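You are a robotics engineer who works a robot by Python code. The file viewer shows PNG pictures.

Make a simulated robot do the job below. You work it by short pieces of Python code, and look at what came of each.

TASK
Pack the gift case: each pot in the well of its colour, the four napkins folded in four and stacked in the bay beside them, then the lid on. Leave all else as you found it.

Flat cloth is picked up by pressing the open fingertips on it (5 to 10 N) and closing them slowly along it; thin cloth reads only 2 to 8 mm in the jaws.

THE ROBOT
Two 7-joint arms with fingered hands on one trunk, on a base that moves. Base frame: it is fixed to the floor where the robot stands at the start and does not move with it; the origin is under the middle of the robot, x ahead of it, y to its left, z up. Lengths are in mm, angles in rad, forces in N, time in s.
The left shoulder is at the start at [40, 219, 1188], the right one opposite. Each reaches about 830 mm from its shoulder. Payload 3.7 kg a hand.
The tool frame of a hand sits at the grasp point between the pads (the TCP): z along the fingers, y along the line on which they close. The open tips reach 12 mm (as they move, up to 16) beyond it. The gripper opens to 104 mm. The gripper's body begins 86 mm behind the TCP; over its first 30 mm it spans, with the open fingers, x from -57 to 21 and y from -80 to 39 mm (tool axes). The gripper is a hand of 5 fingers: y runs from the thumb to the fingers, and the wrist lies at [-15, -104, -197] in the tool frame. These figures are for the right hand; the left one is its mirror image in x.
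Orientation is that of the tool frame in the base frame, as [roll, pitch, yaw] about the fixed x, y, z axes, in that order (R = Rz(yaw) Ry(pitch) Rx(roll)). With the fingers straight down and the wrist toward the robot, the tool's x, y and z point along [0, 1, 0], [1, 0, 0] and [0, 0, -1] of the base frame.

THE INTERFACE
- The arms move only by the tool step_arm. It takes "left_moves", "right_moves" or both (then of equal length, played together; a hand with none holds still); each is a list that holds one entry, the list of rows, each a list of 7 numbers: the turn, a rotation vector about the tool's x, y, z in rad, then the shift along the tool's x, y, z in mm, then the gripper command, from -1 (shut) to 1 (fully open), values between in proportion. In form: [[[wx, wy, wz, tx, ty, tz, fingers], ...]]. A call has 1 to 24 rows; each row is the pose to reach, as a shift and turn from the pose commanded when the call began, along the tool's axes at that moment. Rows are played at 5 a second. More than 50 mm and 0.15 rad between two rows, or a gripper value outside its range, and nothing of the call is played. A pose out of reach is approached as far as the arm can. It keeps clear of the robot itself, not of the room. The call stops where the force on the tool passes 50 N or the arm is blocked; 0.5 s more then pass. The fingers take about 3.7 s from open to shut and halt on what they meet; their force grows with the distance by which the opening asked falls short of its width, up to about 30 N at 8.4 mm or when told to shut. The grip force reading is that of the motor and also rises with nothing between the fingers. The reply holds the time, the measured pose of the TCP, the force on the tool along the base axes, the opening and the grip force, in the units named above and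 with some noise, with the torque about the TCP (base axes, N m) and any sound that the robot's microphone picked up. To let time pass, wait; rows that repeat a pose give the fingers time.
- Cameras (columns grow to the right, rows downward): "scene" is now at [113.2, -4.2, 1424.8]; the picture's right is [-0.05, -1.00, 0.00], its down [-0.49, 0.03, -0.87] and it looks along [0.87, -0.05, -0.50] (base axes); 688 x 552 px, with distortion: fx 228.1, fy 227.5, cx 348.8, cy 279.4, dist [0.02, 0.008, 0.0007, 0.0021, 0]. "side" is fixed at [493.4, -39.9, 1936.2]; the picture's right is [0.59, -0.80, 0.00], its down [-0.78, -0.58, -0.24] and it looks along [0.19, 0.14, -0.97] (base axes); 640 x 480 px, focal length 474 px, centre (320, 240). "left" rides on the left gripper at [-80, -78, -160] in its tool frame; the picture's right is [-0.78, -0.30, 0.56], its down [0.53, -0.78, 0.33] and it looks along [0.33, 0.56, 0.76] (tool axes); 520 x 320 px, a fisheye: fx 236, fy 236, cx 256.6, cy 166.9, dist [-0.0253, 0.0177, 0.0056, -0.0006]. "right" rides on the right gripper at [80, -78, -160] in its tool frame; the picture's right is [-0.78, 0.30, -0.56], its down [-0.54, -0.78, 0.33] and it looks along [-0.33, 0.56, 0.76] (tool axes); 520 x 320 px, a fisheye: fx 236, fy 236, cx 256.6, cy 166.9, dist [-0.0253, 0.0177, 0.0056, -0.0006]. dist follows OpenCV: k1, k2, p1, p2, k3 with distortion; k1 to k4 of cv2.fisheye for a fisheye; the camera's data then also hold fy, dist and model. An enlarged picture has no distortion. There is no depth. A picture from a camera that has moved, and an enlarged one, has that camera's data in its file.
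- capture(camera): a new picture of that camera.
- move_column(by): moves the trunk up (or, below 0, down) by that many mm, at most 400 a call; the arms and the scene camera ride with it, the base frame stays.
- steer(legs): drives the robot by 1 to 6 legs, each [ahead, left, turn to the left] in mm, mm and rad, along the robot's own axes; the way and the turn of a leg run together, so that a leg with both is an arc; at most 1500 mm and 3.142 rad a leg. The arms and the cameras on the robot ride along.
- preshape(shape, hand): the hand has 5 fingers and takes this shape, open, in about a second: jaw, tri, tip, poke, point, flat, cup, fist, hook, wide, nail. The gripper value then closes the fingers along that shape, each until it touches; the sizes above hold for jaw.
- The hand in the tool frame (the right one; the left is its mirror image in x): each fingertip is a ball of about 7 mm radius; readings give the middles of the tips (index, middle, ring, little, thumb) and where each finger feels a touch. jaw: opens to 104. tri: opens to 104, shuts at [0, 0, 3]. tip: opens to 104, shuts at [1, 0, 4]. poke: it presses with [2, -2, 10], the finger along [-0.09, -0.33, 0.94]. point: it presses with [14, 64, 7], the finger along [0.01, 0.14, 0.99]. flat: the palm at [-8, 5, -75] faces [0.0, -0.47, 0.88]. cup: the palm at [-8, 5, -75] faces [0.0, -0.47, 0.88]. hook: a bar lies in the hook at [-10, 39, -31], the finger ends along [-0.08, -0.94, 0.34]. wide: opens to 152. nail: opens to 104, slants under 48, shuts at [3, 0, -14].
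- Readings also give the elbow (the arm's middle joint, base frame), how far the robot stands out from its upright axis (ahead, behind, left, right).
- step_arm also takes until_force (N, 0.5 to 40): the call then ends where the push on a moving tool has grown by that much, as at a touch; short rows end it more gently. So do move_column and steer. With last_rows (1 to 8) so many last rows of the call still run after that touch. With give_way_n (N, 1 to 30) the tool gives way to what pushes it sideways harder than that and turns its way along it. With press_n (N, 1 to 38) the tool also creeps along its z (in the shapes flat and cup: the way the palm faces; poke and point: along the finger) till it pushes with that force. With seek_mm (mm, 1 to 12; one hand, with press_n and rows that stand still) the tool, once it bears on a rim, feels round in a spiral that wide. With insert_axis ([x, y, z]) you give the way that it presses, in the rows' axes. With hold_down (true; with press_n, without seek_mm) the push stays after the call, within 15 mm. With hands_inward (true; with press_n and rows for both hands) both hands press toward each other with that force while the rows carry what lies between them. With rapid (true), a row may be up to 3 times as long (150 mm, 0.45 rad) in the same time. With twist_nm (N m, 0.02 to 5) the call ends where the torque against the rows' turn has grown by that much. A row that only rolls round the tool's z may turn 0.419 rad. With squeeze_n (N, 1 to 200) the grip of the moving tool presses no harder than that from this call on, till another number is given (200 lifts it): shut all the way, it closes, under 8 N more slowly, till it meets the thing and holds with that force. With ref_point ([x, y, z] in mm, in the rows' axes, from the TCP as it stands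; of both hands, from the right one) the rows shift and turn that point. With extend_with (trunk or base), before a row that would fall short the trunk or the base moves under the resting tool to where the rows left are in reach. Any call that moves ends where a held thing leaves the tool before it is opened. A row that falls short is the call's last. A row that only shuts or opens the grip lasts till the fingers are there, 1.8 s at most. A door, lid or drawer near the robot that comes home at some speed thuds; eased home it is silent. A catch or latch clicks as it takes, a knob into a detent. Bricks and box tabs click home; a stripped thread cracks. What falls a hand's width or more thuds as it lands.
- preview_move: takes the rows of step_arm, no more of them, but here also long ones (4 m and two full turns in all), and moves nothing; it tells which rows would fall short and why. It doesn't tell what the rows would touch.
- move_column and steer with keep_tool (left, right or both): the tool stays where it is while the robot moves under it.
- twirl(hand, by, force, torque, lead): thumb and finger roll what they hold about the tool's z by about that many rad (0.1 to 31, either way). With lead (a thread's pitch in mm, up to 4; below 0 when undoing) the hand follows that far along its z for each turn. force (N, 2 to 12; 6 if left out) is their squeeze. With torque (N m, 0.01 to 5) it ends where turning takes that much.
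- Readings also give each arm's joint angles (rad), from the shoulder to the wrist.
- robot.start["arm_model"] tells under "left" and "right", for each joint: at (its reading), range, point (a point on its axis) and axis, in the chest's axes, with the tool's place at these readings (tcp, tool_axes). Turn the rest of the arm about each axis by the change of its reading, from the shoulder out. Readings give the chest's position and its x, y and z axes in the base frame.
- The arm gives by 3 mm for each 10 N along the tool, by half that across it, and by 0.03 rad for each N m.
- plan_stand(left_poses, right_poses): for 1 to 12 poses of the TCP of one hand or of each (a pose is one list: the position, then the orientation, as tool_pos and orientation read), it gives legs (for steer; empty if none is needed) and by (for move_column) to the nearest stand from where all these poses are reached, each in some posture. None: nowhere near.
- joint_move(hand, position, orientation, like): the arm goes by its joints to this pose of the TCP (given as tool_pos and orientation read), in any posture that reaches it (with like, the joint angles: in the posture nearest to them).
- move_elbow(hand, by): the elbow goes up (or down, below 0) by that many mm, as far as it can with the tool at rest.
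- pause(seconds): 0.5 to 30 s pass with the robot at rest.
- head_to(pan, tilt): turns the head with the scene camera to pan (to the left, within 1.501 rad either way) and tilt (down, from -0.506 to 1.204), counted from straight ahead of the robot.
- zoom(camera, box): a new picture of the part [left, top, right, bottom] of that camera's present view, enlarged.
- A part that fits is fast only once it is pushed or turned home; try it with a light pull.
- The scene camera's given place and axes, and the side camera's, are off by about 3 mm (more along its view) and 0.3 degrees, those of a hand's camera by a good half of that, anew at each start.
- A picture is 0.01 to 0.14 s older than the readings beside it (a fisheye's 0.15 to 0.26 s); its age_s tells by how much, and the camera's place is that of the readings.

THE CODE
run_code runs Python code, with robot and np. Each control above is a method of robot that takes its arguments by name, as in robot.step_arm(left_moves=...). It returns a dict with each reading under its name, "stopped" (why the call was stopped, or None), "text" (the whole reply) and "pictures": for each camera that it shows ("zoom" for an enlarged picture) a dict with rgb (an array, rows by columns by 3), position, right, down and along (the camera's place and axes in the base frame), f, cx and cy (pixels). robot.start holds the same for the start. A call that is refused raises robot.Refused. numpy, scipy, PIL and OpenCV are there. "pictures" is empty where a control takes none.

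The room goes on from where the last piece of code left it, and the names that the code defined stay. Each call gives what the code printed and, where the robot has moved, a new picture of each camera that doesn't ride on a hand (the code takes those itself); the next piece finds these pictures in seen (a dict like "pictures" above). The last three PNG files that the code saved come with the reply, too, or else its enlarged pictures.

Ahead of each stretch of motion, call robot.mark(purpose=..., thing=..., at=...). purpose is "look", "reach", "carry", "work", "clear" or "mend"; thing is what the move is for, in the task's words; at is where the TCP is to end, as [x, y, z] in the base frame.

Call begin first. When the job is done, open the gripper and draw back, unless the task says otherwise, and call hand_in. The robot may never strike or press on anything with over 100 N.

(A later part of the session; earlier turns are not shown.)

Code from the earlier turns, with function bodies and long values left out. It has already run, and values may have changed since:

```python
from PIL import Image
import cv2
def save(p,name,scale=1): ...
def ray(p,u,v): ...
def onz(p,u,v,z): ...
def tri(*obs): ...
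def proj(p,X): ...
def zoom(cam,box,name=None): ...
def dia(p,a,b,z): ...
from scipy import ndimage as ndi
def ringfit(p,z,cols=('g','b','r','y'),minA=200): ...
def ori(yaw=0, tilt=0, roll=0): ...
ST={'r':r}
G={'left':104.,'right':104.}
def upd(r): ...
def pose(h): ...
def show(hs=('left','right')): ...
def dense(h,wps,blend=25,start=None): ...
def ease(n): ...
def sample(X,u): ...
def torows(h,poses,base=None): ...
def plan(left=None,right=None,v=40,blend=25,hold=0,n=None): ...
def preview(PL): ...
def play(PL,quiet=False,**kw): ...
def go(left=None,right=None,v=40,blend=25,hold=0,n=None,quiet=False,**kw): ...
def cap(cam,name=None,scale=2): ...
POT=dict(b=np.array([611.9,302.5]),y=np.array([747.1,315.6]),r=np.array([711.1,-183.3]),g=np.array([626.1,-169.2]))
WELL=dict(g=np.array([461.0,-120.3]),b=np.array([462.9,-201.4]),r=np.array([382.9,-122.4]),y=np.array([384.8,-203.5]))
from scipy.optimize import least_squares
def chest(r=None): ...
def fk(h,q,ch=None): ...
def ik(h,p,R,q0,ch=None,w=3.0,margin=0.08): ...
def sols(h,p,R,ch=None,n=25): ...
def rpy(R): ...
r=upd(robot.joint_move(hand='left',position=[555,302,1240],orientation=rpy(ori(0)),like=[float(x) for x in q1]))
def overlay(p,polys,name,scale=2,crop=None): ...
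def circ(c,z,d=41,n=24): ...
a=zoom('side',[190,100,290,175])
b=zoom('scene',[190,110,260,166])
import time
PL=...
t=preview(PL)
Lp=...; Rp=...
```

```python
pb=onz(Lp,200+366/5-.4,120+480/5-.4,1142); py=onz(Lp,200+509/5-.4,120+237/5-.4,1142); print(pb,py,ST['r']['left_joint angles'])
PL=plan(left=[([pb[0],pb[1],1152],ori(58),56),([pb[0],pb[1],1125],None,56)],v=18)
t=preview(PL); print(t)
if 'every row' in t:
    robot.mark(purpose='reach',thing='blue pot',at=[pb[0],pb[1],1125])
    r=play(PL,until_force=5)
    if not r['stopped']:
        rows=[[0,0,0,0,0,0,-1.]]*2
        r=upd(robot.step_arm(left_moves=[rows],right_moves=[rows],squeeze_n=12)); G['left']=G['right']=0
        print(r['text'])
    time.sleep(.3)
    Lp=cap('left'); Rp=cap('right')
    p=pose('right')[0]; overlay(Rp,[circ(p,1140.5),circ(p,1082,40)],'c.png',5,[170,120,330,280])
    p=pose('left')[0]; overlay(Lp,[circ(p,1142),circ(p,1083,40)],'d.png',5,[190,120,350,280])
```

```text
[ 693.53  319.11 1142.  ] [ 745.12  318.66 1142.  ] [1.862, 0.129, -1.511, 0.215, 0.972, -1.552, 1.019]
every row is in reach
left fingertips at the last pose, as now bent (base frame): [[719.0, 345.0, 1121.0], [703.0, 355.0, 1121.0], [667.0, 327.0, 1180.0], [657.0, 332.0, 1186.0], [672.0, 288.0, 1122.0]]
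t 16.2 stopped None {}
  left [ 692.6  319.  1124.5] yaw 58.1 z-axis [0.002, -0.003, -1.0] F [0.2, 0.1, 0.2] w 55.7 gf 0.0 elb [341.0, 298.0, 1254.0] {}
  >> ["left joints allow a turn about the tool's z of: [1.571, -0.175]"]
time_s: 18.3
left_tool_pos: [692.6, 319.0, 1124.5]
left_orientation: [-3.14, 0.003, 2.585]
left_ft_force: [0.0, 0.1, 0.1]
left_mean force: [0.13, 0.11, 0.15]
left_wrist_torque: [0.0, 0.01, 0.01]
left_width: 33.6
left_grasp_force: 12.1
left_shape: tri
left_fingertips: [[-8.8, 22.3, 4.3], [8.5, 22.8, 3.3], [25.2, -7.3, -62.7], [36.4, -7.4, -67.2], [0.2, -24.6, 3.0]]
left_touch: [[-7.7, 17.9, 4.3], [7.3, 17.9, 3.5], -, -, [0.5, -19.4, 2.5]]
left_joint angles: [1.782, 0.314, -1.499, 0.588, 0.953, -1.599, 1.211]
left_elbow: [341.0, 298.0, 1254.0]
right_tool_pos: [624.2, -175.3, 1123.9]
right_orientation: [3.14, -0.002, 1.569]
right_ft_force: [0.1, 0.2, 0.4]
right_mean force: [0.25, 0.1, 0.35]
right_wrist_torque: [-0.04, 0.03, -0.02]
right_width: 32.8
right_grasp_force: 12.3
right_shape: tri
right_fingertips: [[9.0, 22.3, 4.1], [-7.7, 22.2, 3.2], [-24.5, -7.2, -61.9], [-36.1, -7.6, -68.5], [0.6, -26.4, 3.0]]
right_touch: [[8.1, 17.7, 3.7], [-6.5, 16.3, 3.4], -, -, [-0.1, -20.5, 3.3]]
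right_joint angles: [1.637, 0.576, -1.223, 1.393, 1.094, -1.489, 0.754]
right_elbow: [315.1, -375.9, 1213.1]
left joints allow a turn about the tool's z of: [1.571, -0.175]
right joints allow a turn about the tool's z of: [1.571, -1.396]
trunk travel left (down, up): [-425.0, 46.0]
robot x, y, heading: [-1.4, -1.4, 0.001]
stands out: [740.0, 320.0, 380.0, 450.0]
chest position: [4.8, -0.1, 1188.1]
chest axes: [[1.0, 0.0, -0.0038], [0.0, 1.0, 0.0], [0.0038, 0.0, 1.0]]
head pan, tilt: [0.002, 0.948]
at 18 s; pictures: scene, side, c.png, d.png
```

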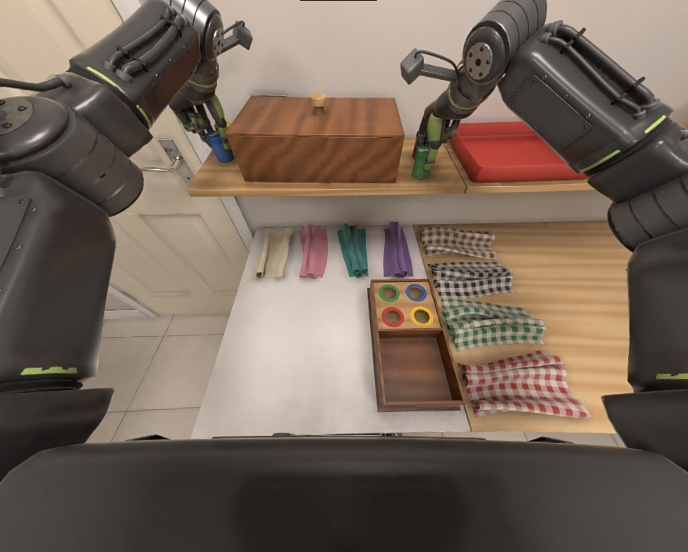

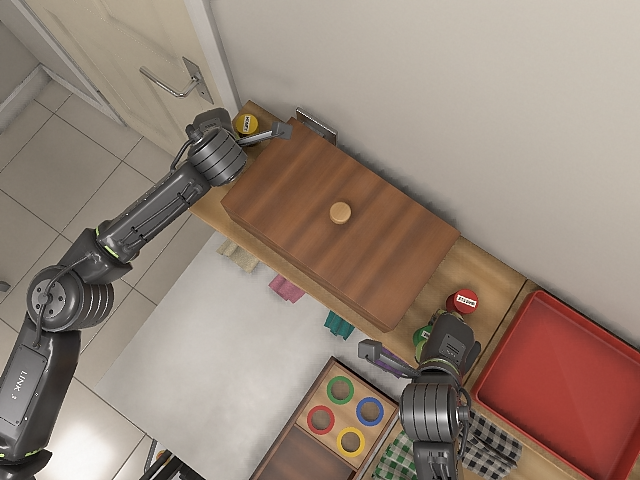

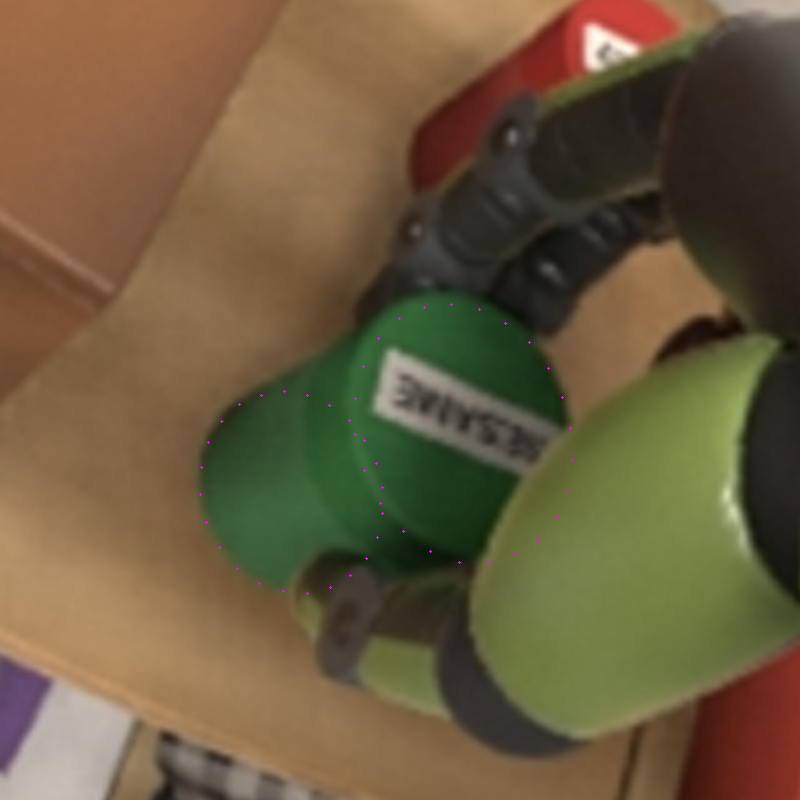

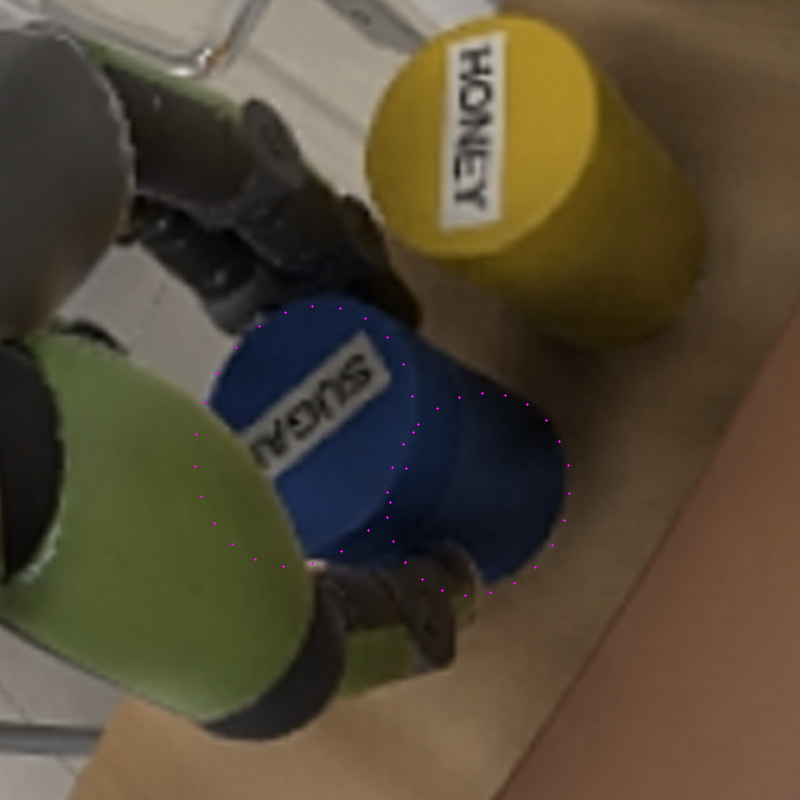

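```python
robot.mark(purpose='carry',thing='green pot',at=[459,-124,866])
PL=plan(left=[([686,319,1146],ori(56)),([600,315,1150],ori(35)),([480,290,1130],ori(0)),([430,200,1000],ori(-25))],
        right=[([620,-175,1146],ori(0)),([500,-160,1146],ori(5)),([462,-135,1060],ori(12)),([459,-124,866],ori(20))],v=42,blend=40)
t=preview(PL); print(t)
if 'every row' in t:
    play(PL); time.sleep(.3)
    Rp=cap('right'); p=pose('right')[0]
    overlay(Rp,[circ(p,p[2]-42,40),circ(WELL['g'],808,43.4),circ(WELL['g'],808,62,36),circ(WELL['r'],808,62,36),circ(WELL['b'],808,62,36)],'c.png',4,[130,130,370,320])
    zoom('scene',[350,230,450,310],'d.png')
```

```text
every row is in reach
left fingertips at the last pose, as now bent (base frame): [[446.0, 183.0, 995.0], [454.0, 199.0, 995.0], [434.0, 226.0, 1062.0], [438.0, 237.0, 1067.0], [407.0, 211.0, 996.0]]
right fingertips at the last pose, as now bent (base frame): [[476.0, -109.0, 862.0], [482.0, -125.0, 863.0], [460.0, -150.0, 928.0], [464.0, -161.0, 934.0], [434.0, -134.0, 863.0]]
t 21.6 stopped None {}
  left [429.  201.4 999. ] yaw -25.1 z-axis [0.001, 0.005, -1.0] F [-0.4, 0.1, -0.2] w 31.6 gf 12.2 elb [180.0, 504.1, 1185.8] {'left_touch': [[-8.0, 17.9, 3.3], [6.8, 17.4, 4.2], None, None, [0.3, -20.6, 3.5]]}
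  right [ 457.3 -125.4  866.5] yaw 20.3 z-axis [-0.004, -0.005, -1.0] F [0.2, -0.3, -0.6] w 31.6 gf 11.7 elb [243.0, -442.0, 1088.0] {'right_touch': [[8.2, 17.6, 3.8], [-7.1, 16.8, 2.5], None, None, [1.2, -20.8, 3.2]]}
  >> ["left joints allow a turn about the tool's z of: [3.665, -2.269]", "right joints allow a turn about the tool's z of: [2.094, -3.665]"]
at 22 s; pictures: scene, side, c.png, d.png
```

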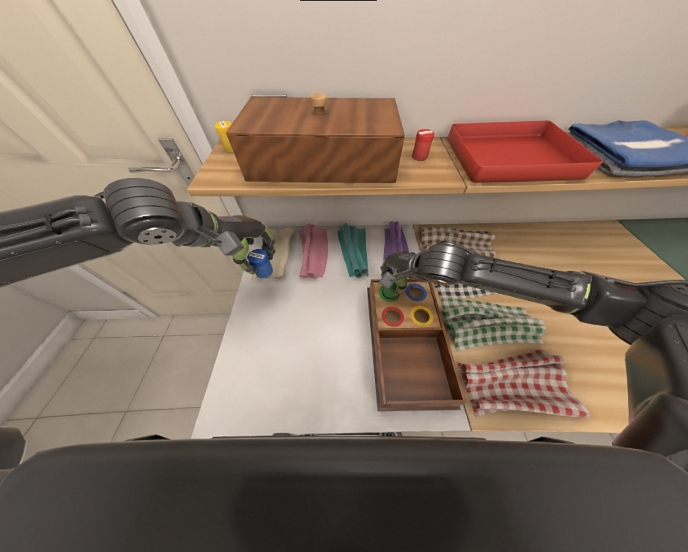

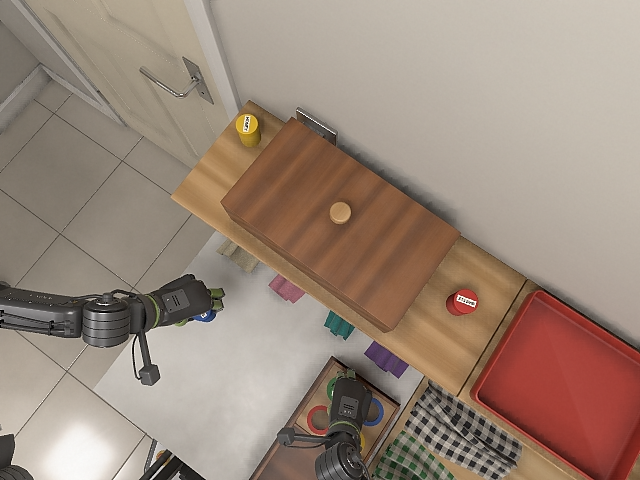

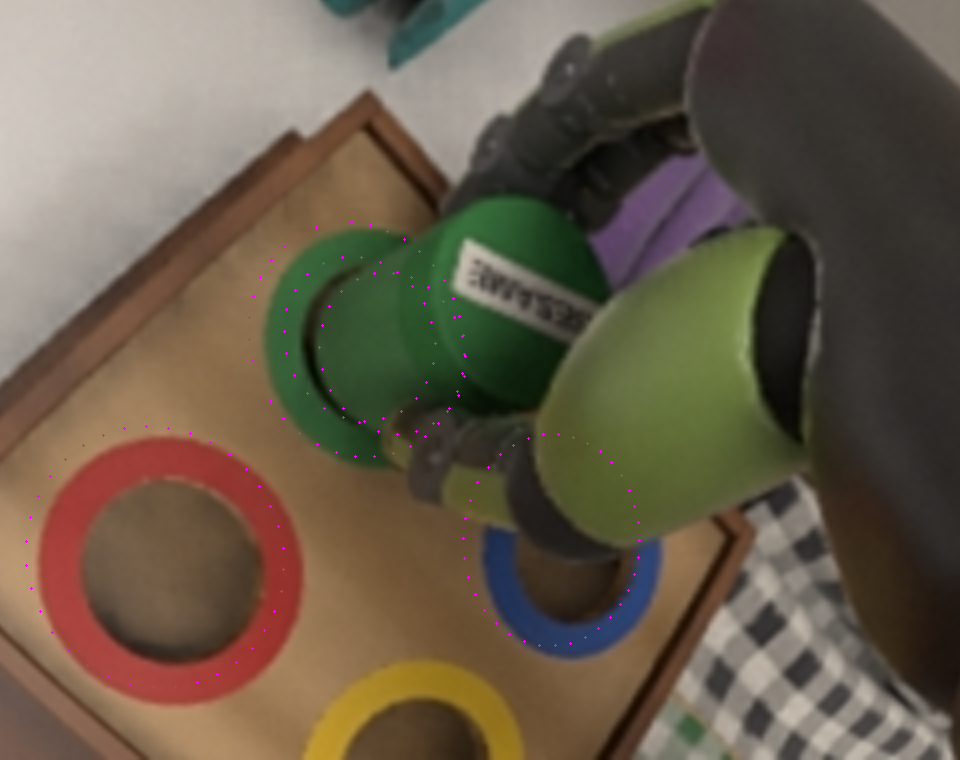

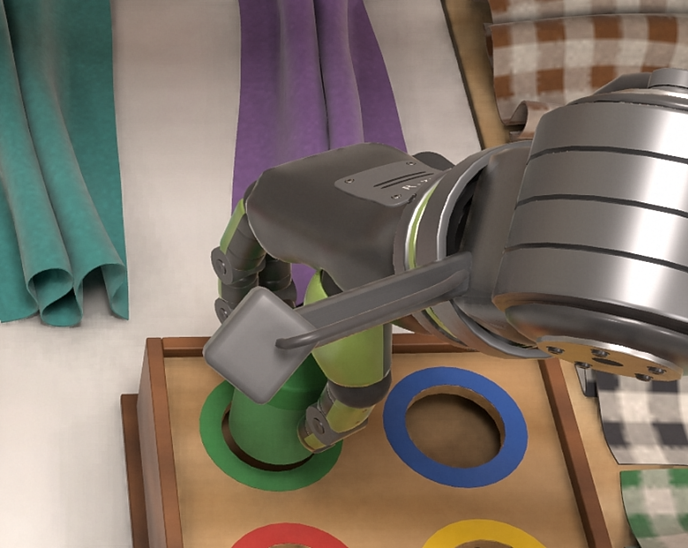

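```python
def colmask(p):
    im=cv2.GaussianBlur(p['rgb'].astype(np.uint8),(0,0),0.5).astype(float); R_,G_,B_=im[...,0],im[...,1],im[...,2]; s=R_+G_+B_+1
    return dict(g=(G_-R_)/s,b=(B_-R_)/s,r=(R_-G_)/s,y=(G_-B_)/s)
def edgepts(p,c,z,d,M,rng_=6,thr=0.06,n=72,sign=1):
    out=[]; rs=np.linspace(d/2-rng_,d/2+rng_,49)
    for t in np.linspace(0,2*np.pi,n,endpoint=False):
        P=np.c_[c[0]+rs*np.cos(t),c[1]+rs*np.sin(t),np.full(len(rs),z)]; uv=proj(p,P)
        if uv.min()<2 or uv[:,0].max()>M.shape[1]-3 or uv[:,1].max()>M.shape[0]-3: continue
        v=sign*ndi.map_coordinates(M,[uv[:,1],uv[:,0]],order=1); g=-np.gradient(ndi.gaussian_filter1d(v,2)); i=g.argmax()
        if 5<i<43 and v[max(i-8,0)]-v[min(i+8,48)]>thr: out.append(uv[i])
    return out
def fitrings(p,cols,z=808,off0=(0,0,0)):
    M=colmask(p); off=np.array(off0,float)
    for it in range(3):
        E={k:edgepts(p,WELL[k]+off[:2],z+off[2],62,M[k],rng_=7 if it==0 else 4) for k in cols}
        RY={k:[ray(p,*uv) for uv in E[k]] for k in cols}
        def f(o):
            return np.array([np.linalg.norm((a+d*(z+o[2]-a[2])/d[2])[:2]-WELL[k]-o[:2])-31 for k in cols for a,d in RY[k]])
        s=least_squares(f,off,loss='cauchy',f_scale=0.4); off=s.x
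    return off,{k:len(v) for k,v in E.items()},np.median(abs(s.fun))
off,cnt,e=fitrings(Rp,'grby'); print(off,cnt,e)
p=pose('right')[0]
overlay(Rp,[circ(p,p[2]-42,40,48),circ(p,p[2]+17,41,48),circ(WELL['g']+off[:2],808+off[2],43.4,48),circ(WELL['g']+off[:2],808+off[2],62,48)],'c.png',8,[185,170,295,260])
```

```text
[-0.3  -3.69  6.23] {'g': 46, 'r': 72, 'b': 40, 'y': 30} 0.18453667637563775
at 22 s; pictures: c.png
```

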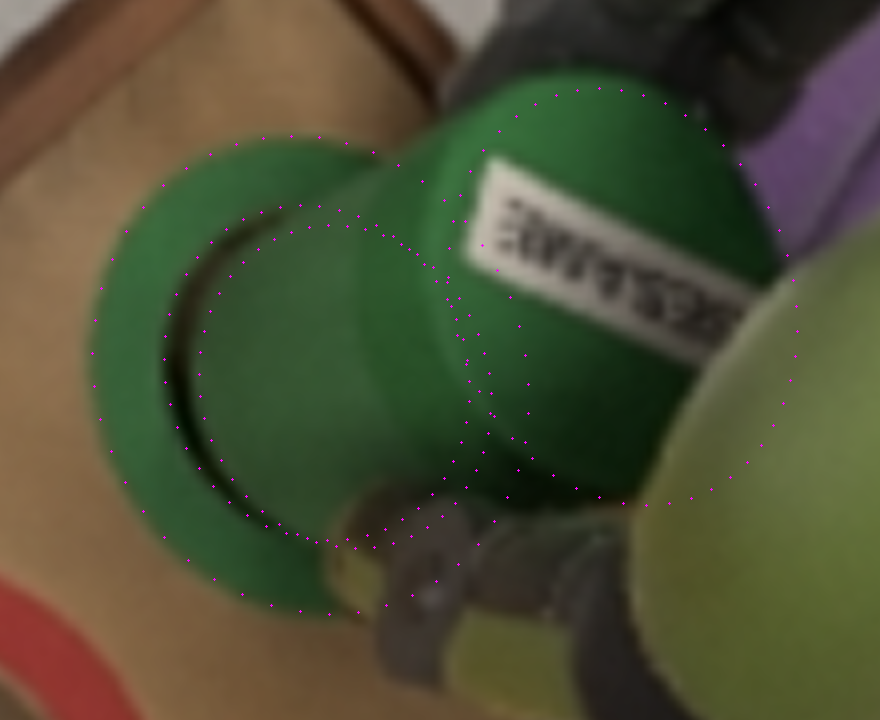

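```python
robot.mark(purpose='carry',thing='green pot',at=[460.8,-125.6,835])
r=go(right=[([460.8,-125.6,862],ori(20)),([460.8,-125.6,826],)],v=8,blend=3,until_force=4)
```

```text
t 23.9 stopped stopped in row 7 (right hand): the force on the tool changed by as much as was asked; the commanded pose now lies on the row's line, as far along as the tool got {}
  right [ 461.9 -125.   836.2] yaw 19.8 z-axis [0.003, 0.001, -1.0] F [-0.1, 0.1, -0.1] w 31.3 gf 11.9 elb [240.2, -437.0, 1072.0] {'right_touch': [[7.7, 18.6, 4.0], [-6.6, 17.2, 4.3], None, None, [0.1, -19.8, 2.7]]}
  >> ["right joints allow a turn about the tool's z of: [2.094, -3.665]", "stopped in row 7 (right hand): the force on the tool changed by as much as was asked; the commanded pose now lies on the row's line, as far along as the tool got"]
at 24 s; pictures: scene, side
```

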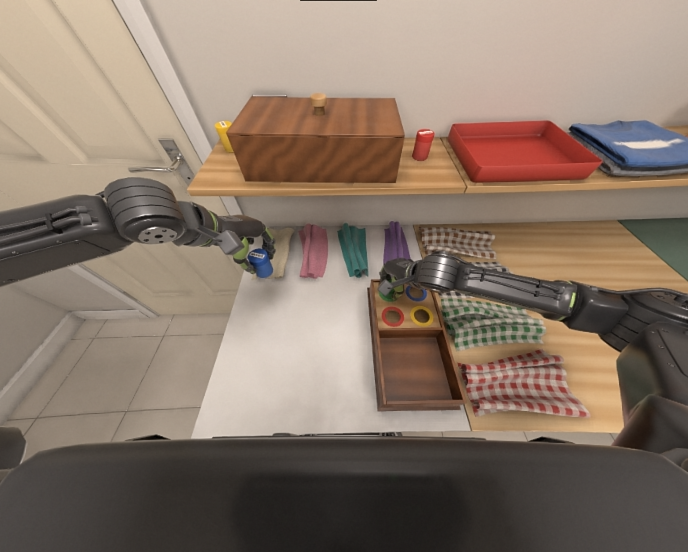

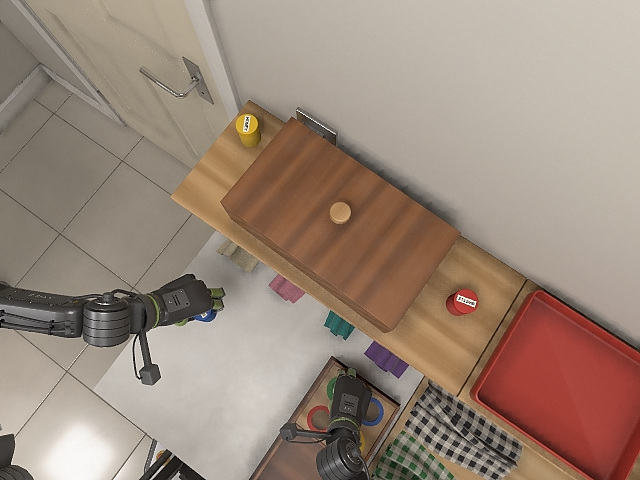

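```python
def grip(left=None,right=None,n=1,**kw):
    mv={}
    for h,w in (('left',left),('right',right)):
        if w is not None: mv[h+'_moves']=[[[0,0,0,0,0,0,float(np.clip(w/52-1,-1,1))]]*n]; G[h]=w
    return upd(robot.step_arm(**mv,**kw))
robot.mark(purpose='clear',thing='green pot',at=[461,-125,900])
grip(right=54)
p=pose('right')[0]
robot.mark(purpose='carry',thing='blue pot',at=[462,-199,868])
PL=plan(right=[(p+[0,0,60],ori(20)),([465,-160,1120],ori(10)),([540,-180,1180],ori(0),60),([700,-188,1178],ori(0),62),([708.5,-188.5,1165],ori(0))],
        left=[([440,120,975],ori(-30)),([455,-60,940],ori(-42)),([462,-195,925],ori(-45)),([462,-199,868],ori(-45))],v=42,blend=40)
t=preview(PL); print(t)
if 'every row' in t:
    play(PL); time.sleep(.3)
    Lp=cap('left'); Rp=cap('right'); p=pose('left')[0]
    off,cnt,e=fitrings(Lp,'grby',off0=(0,2,4)); print(off,cnt,e)
    overlay(Lp,[circ(p,p[2]-42,40,48),circ(p,p[2]+17,41,48),circ(WELL['b']+off[:2],808+off[2],43.4,48)]+[circ(WELL[k]+off[:2],808+off[2],62,48) for k in 'grby'],'c.png',5,[200,130,400,320])
    overlay(Rp,[circ([708.5,-188.5],1141,41,48),circ([708.5,-188.5],1082,40,48)],'d.png',6,[180,160,310,270])
```

```text
every row is in reach
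left fingertips at the last pose, as now bent (base frame): [[473.0, -221.0, 864.0], [486.0, -209.0, 864.0], [478.0, -178.0, 934.0], [485.0, -169.0, 939.0], [446.0, -181.0, 865.0]]
right fingertips at the last pose, as now bent (base frame): [[743.0, -179.0, 1160.0], [743.0, -197.0, 1160.0], [701.0, -213.0, 1221.0], [701.0, -224.0, 1228.0], [674.0, -188.0, 1161.0]]
t 29.8 stopped None {}
  left [ 463.9 -198.7  867.1] yaw -44.8 z-axis [0.0, 0.004, -1.0] F [-0.6, 0.0, 0.0] w 31.6 gf 12.0 elb [340.1, 172.9, 1093.9] {'left_touch': [[-8.2, 18.7, 4.4], [7.0, 18.2, 3.4], None, None, [-0.5, -20.3, 3.1]]}
  right [ 708.9 -187.  1164. ] yaw 0.2 z-axis [0.001, 0.0, -1.0] F [-0.3, 0.4, -0.3] w 61.2 gf 0.0 elb [343.0, -289.0, 1252.0] {}
  >> ["left joints allow a turn about the tool's z of: [1.222, -0.873]", "right joints allow a turn about the tool's z of: [0.698, -0.524]"]
[4.72 3.02 3.83] {'g': 45, 'r': 33, 'b': 46, 'y': 72} 0.4577491221441061
at 30 s; pictures: scene, side, c.png, d.png
```

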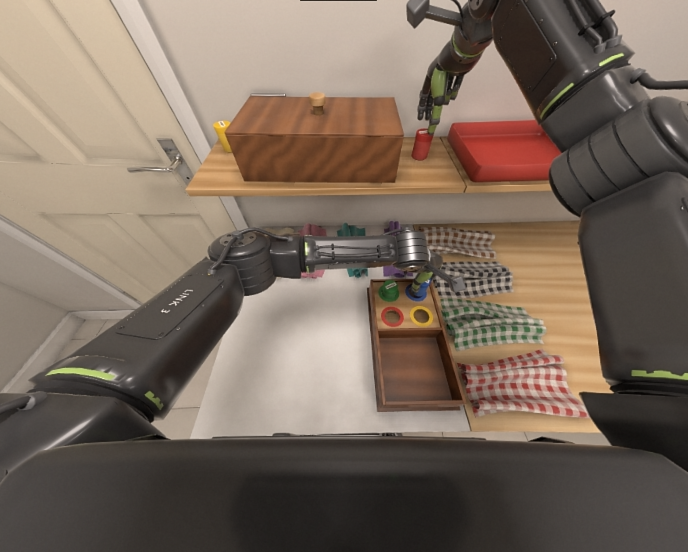

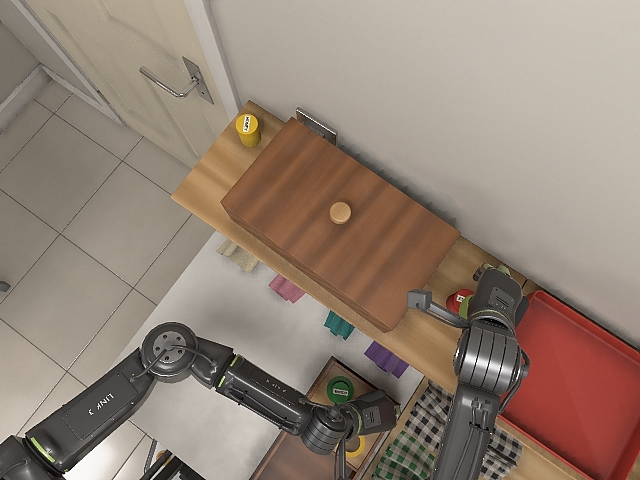

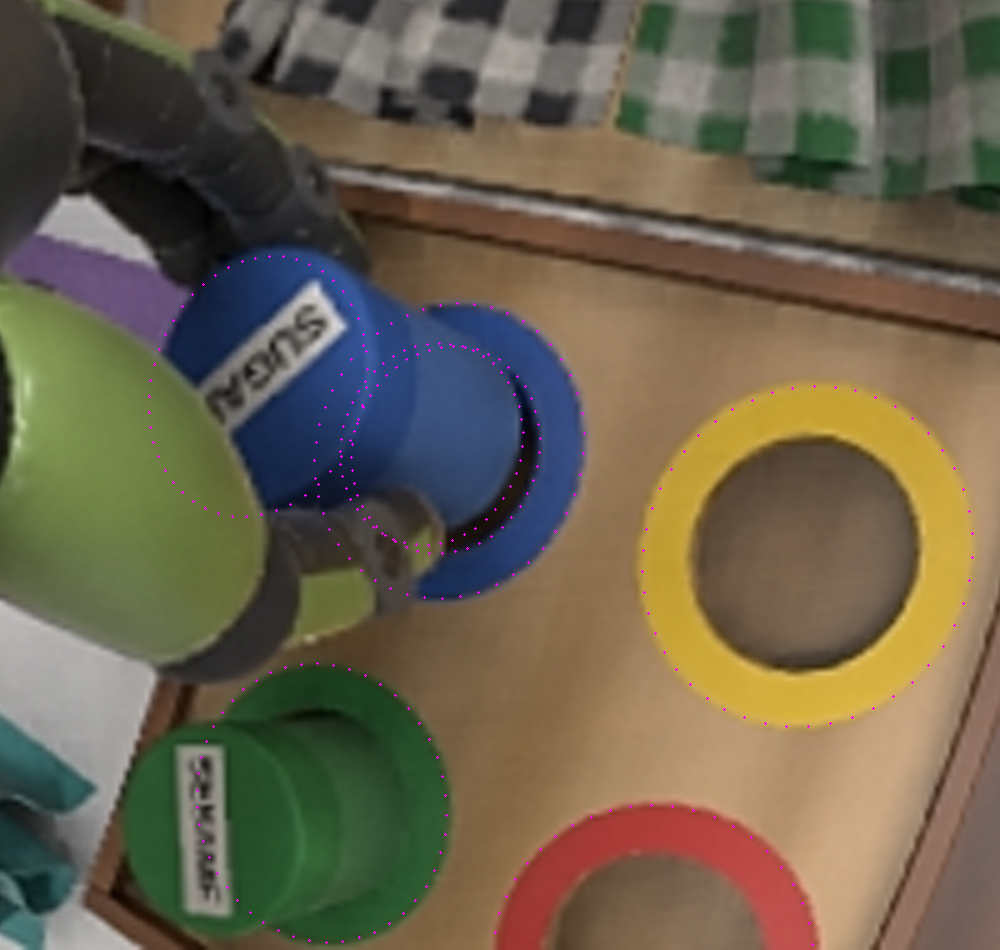

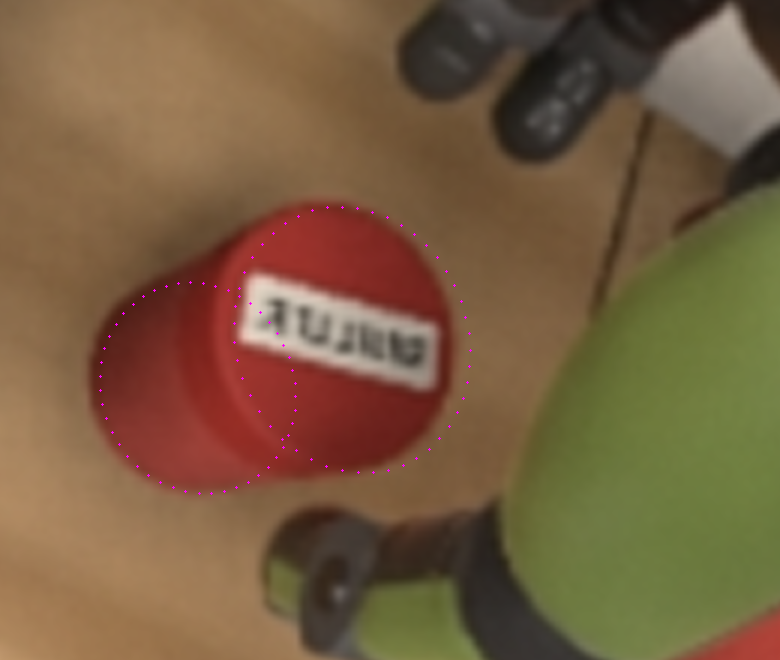

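```python
robot.mark(purpose='carry',thing='blue pot',at=[467,-197.8,834])
PL=plan(left=[([467,-197.8,862],ori(-45)),([467,-197.8,828],)],right=[([708.5,-187.3,1158],ori(0)),([708.5,-187.3,1118],)],v=8,blend=3)
r=play(PL,until_force=4)
```

```text
t 32.4 stopped stopped in row 8 (left hand): the force on the tool changed by as much as was asked; the commanded pose now lies on the row's line, as far along as the tool got {}
  left [ 467.6 -198.1  835.9] yaw -45.3 z-axis [0.001, -0.004, -1.0] F [0.2, -0.1, 0.1] w 32.2 gf 12.2 elb [334.1, 170.9, 1076.0] {'left_touch': [[-7.4, 18.0, 3.9], [6.6, 17.9, 3.2], None, None, [-0.5, -20.3, 2.5]]}
  right [ 707.7 -187.5 1123.1] yaw 0.2 z-axis [0.001, 0.0, -1.0] F [0.4, 0.2, 0.0] w 61.2 gf 0.1 elb [343.0, -306.0, 1225.0] {}
  >> ["left joints allow a turn about the tool's z of: [1.222, -0.873]", "right joints allow a turn about the tool's z of: [0.698, -0.524]", "stopped in row 8 (left hand): the force on the tool changed by as much as was asked; the commanded pose now lies on the row's line, as far along as the tool got"]
at 32 s; pictures: scene, side
```

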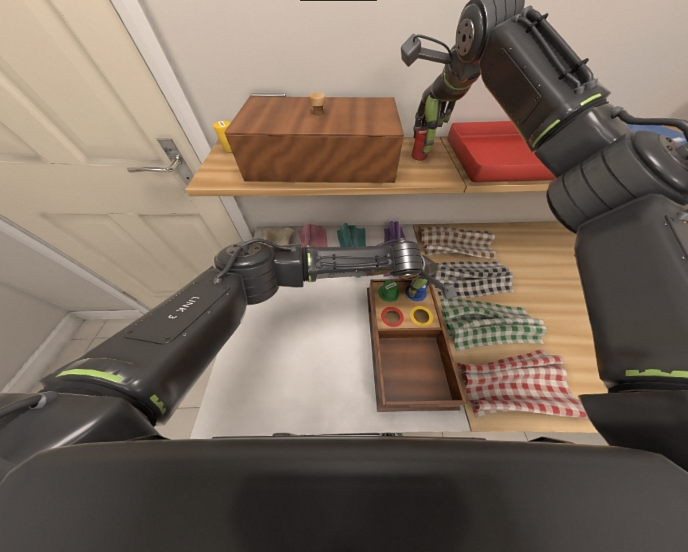

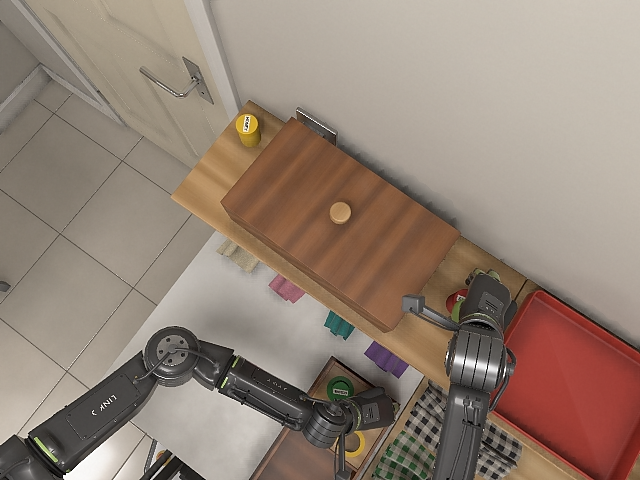

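```python
robot.mark(purpose='reach',thing='red pot',at=[708,-187.5,1123])
grip(left=54,right=0,n=2,squeeze_n=12); show()
p=pose('left')[0]
robot.mark(purpose='carry',thing='red pot',at=[382.6,-127.7,866])
PL=plan(left=[(p+[0,0,70],ori(-45)),([450,60,970],ori(-20)),([470,290,1140],ori(5),60),([600,315,1180],ori(10,3),62),([730,318,1172],ori(12,6)),([745,318.5,1162],ori(12,6))],
        right=[([702,-187,1146],ori(0)),([500,-175,1146],ori(5)),([400,-140,1040],ori(12)),([382.6,-127.7,900],ori(20)),([382.6,-127.7,866],ori(20))],v=45,blend=40)
t=preview(PL); print(t)
if 'every row' in t and ST['r']['right_width']>25:
    play(PL); time.sleep(.3)
    Lp=cap('left'); Rp=cap('right'); p=pose('right')[0]
    off,cnt,e=fitrings(Rp,'ry',off0=(0,-3,6)); print(off,cnt,e)
    overlay(Rp,[circ(p,p[2]-41,40,48),circ(p,p[2]+18,41,48),circ(WELL['r']+off[:2],808+off[2],43.4,48)]+[circ(WELL[k]+off[:2],808+off[2],62,48) for k in 'grby'],'c.png',5,[170,110,370,300])
    overlay(Lp,[circ([745,318.5],1142,41,48),circ([745,318.5],1083,40,48)],'d.png',6,[210,150,350,280])
```

```text
t 34.1 stopped None {}
  left [ 467.4 -197.9  835.7] yaw -45.3 z-axis [0.0, -0.005, -1.0] F [0.0, -0.1, -0.2] w 53.9 gf 0.0 elb [334.1, 172.0, 1076.1] {}
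  right [ 708.1 -187.5 1123.5] yaw 0.2 z-axis [0.001, -0.002, -1.0] F [0.0, 0.2, -0.1] w 32.8 gf 11.7 elb [343.0, -306.1, 1226.0] {'right_touch': [[7.2, 17.2, 4.2], [-7.9, 18.1, 4.3], None, None, [0.2, -19.4, 3.4]]}
every row is in reach
left fingertips at the last pose, as now bent (base frame): [[778.0, 317.0, 1162.0], [774.0, 335.0, 1162.0], [726.0, 341.0, 1217.0], [721.0, 352.0, 1224.0], [709.0, 311.0, 1156.0]]
right fingertips at the last pose, as now bent (base frame): [[400.0, -110.0, 863.0], [407.0, -127.0, 863.0], [384.0, -152.0, 926.0], [387.0, -163.0, 932.0], [358.0, -135.0, 864.0]]
t 40.0 stopped None {}
  left [ 742.8  318.6 1162.3] yaw 12.1 z-axis [0.101, 0.025, -0.995] F [0.3, 0.2, -0.3] w 61.8 gf 0.0 elb [337.0, 310.9, 1256.1] {}
  right [ 383.3 -126.   866.4] yaw 20.0 z-axis [-0.003, 0.002, -1.0] F [0.2, 0.2, -0.7] w 31.9 gf 12.3 elb [217.1, -461.0, 1081.1] {'right_touch': [[8.0, 17.2, 3.6], [-8.2, 17.7, 4.0], None, None, [1.1, -21.4, 3.2]]}
  >> ["left joints allow a turn about the tool's z of: [0.175, -0.349]", "right joints allow a turn about the tool's z of: [1.745, -4.014]"]
[ 2.27 -3.81  8.9 ] {'r': 49, 'y': 40} 0.32673684451551566
at 40 s; pictures: scene, side, c.png, d.png
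```

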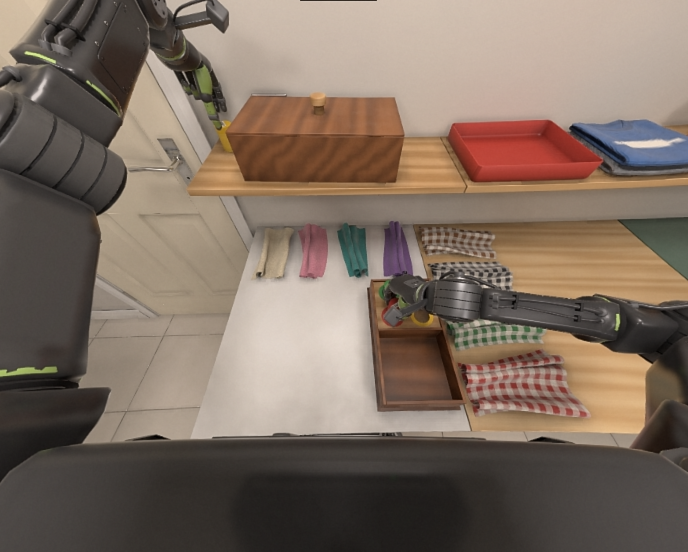

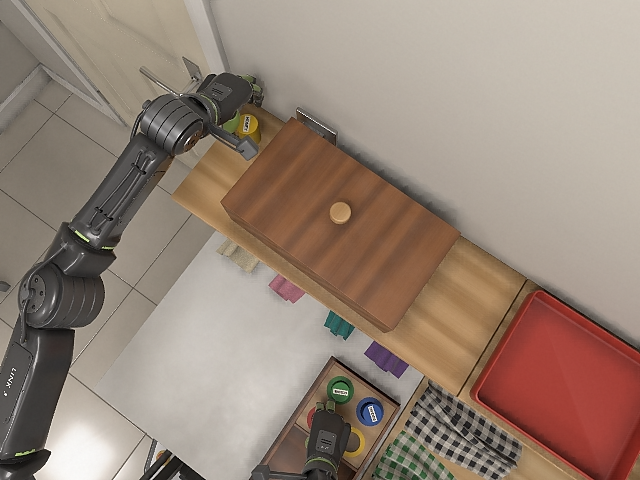

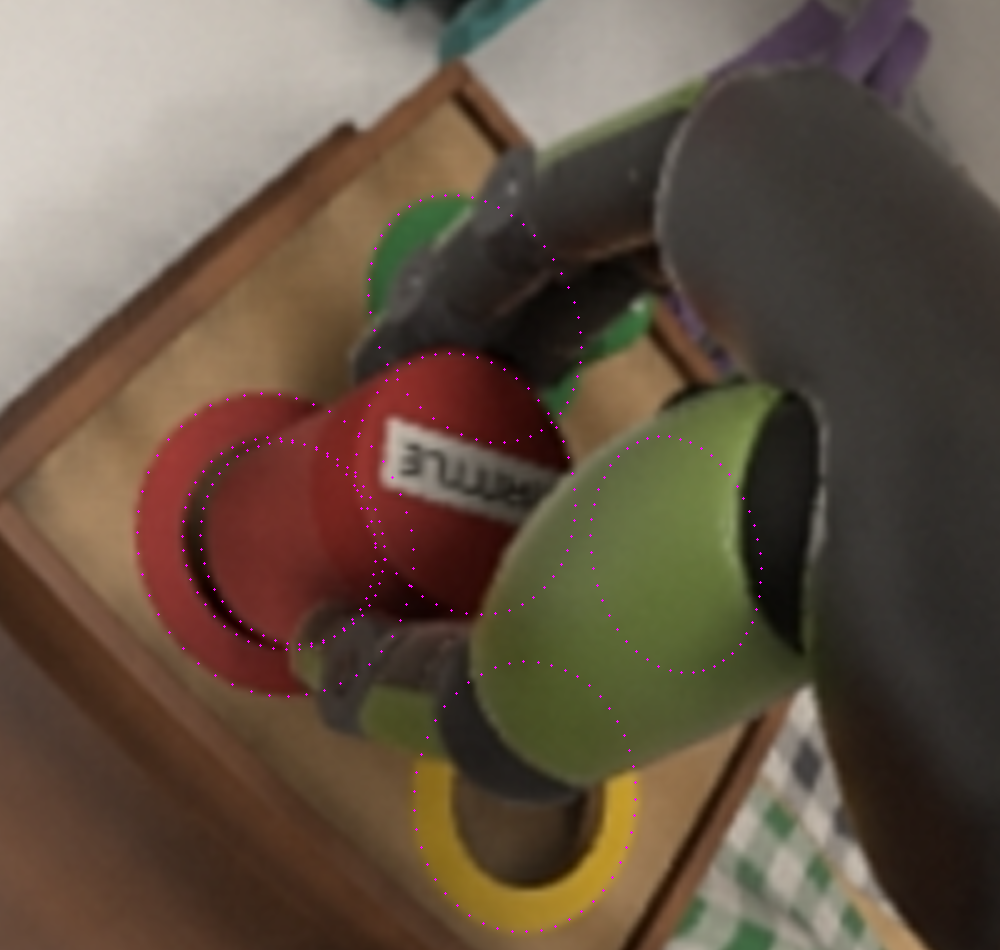

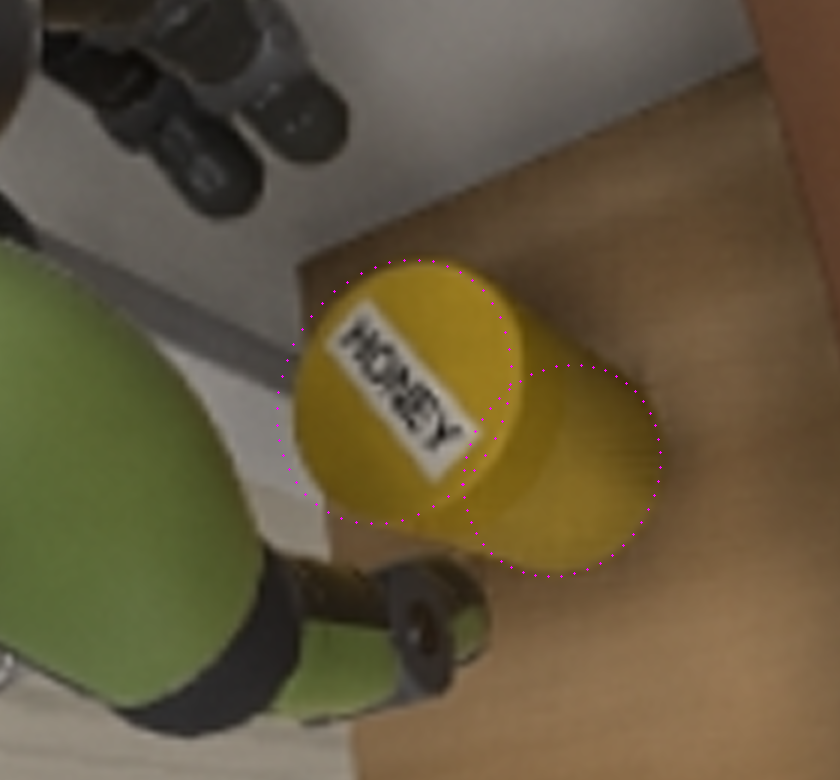

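```python
robot.mark(purpose='carry',thing='red pot',at=[385.2,-126.5,835])
PL=plan(right=[([385.2,-126.5,862],ori(20)),([385.2,-126.5,828],)],left=[([745.3,317.8,1157],ori(12,6)),([745.3,317.8,1119],)],v=8,blend=3)
r=play(PL,until_force=4)
```

```text
t 42.3 stopped stopped in row 7 (right hand): the force on the tool changed by as much as was asked; the commanded pose now lies on the row's line, as far along as the tool got {}
  left [ 745.5  317.4 1126.4] yaw 12.1 z-axis [0.102, 0.024, -0.995] F [0.0, -0.2, 0.0] w 61.8 gf 0.1 elb [336.0, 326.1, 1232.0] {}
  right [ 385.4 -125.9  836. ] yaw 19.6 z-axis [0.003, 0.003, -1.0] F [0.4, -0.1, 0.5] w 31.9 gf 12.0 elb [211.9, -457.0, 1065.0] {'right_touch': [[7.9, 16.9, 4.3], [-7.9, 15.8, 3.6], None, None, [0.3, -21.2, 2.6]]}
  >> ["left joints allow a turn about the tool's z of: [0.349, -0.524]", "right joints allow a turn about the tool's z of: [1.745, -4.014]", "stopped in row 7 (right hand): the force on the tool changed by as much as was asked; the commanded pose now lies on the row's line, as far along as the tool got"]
at 42 s; pictures: scene, side
```

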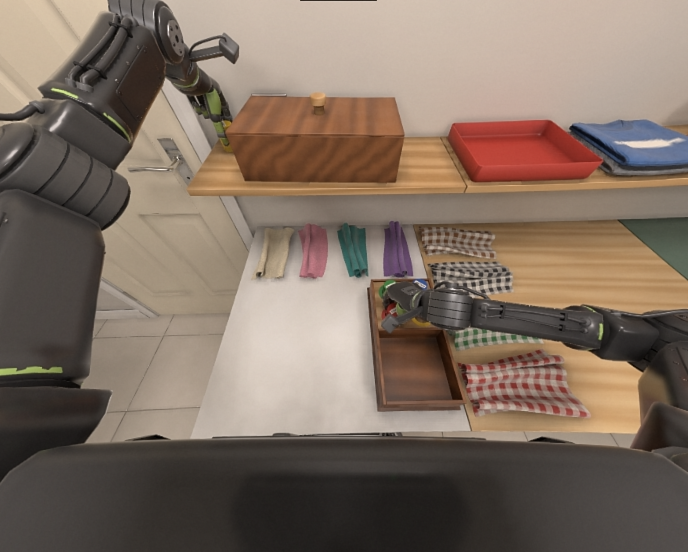

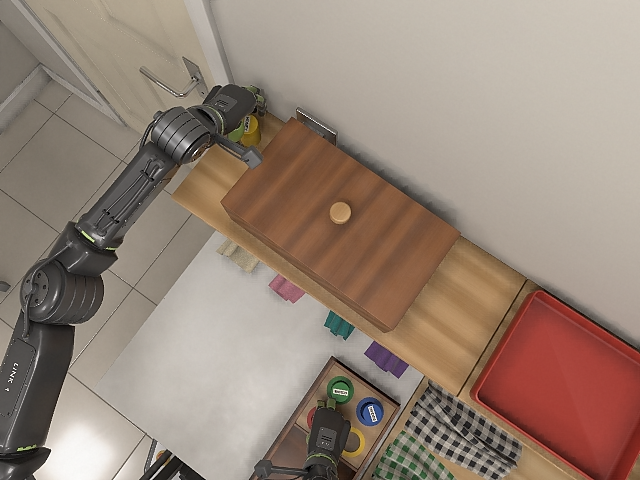

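```python
robot.mark(purpose='reach',thing='yellow pot',at=[745.5,317.4,1126])
grip(right=52,left=0,n=2,squeeze_n=12); show()
p=pose('right')[0]
robot.mark(purpose='carry',thing='yellow pot',at=[389,-200,868])
PL=plan(right=[(p+[0,0,70],ori(20)),([390,-330,980],ori(10)),([390,-400,990],ori(5))],
        left=[([738,318,1148],ori(12,6)),([600,315,1150],ori(8,6)),([460,290,1135],ori(0,6)),([400,40,980],ori(-30,6)),([389,-195,930],ori(-45,6)),([389,-200,868],ori(-45,6))],v=46,blend=40)
t=preview(PL); print(t)
if 'every row' in t and ST['r']['left_width']>25:
    play(PL); time.sleep(.3)
    Lp=cap('left'); p=pose('left')[0]
    off,cnt,e=fitrings(Lp,'ry',off0=(4,3,4)); print(off,cnt,e)
    overlay(Lp,[circ(p,p[2]-43,40,48),circ(p,p[2]+16,41,48),circ(WELL['y']+off[:2],808+off[2],43.4,48)]+[circ(WELL[k]+off[:2],808+off[2],62,48) for k in 'grby'],'c.png',5,[190,130,390,320])
    zoom('scene',[370,260,460,332],'d.png')
```

```text
t 44.4 stopped None {}
  left [ 745.3  317.8 1126.5] yaw 12.1 z-axis [0.101, 0.025, -0.995] F [0.1, -0.1, 0.1] w 30.7 gf 12.2 elb [336.0, 326.1, 1232.0] {'left_touch': [[-6.8, 16.7, 4.4], [7.0, 18.1, 4.1], None, None, [-0.1, -20.5, 4.2]]}
  right [ 385.3 -126.   835.9] yaw 19.6 z-axis [0.003, 0.001, -1.0] F [0.1, -0.2, 0.1] w 52.5 gf 0.0 elb [210.9, -457.1, 1065.0] {}
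every row is in reach
left fingertips at the last pose, as now bent (base frame): [[398.0, -223.0, 869.0], [411.0, -210.0, 869.0], [397.0, -173.0, 931.0], [405.0, -165.0, 936.0], [370.0, -182.0, 865.0]]
right fingertips at the last pose, as now bent (base frame): [[423.0, -389.0, 986.0], [424.0, -406.0, 987.0], [386.0, -426.0, 1045.0], [386.0, -438.0, 1052.0], [357.0, -403.0, 987.0]]
t 50.1 stopped None {}
  left [ 389.3 -200.7  870.7] yaw -45.0 z-axis [0.072, -0.079, -0.994] F [-0.5, -0.2, -0.5] w 31.9 gf 11.7 elb [330.9, 194.1, 1063.1] {'left_touch': [[-5.9, 17.6, 2.6], [6.6, 17.8, 2.9], None, None, [0.6, -21.9, 3.0]]}
  right [ 390.1 -399.7  989.6] yaw 5.4 z-axis [-0.001, -0.004, -1.0] F [-0.2, 0.2, -0.1] w 52.8 gf 0.0 elb [16.9, -536.0, 1205.9] {}
  >> ["left joints allow a turn about the tool's z of: [1.92, -1.047]", "right joints allow a turn about the tool's z of: [2.443, -3.316]"]
[5.9  2.74 3.  ] {'r': 40, 'y': 44} 0.1701932612736261
at 50 s; pictures: scene, side, c.png, d.png
```

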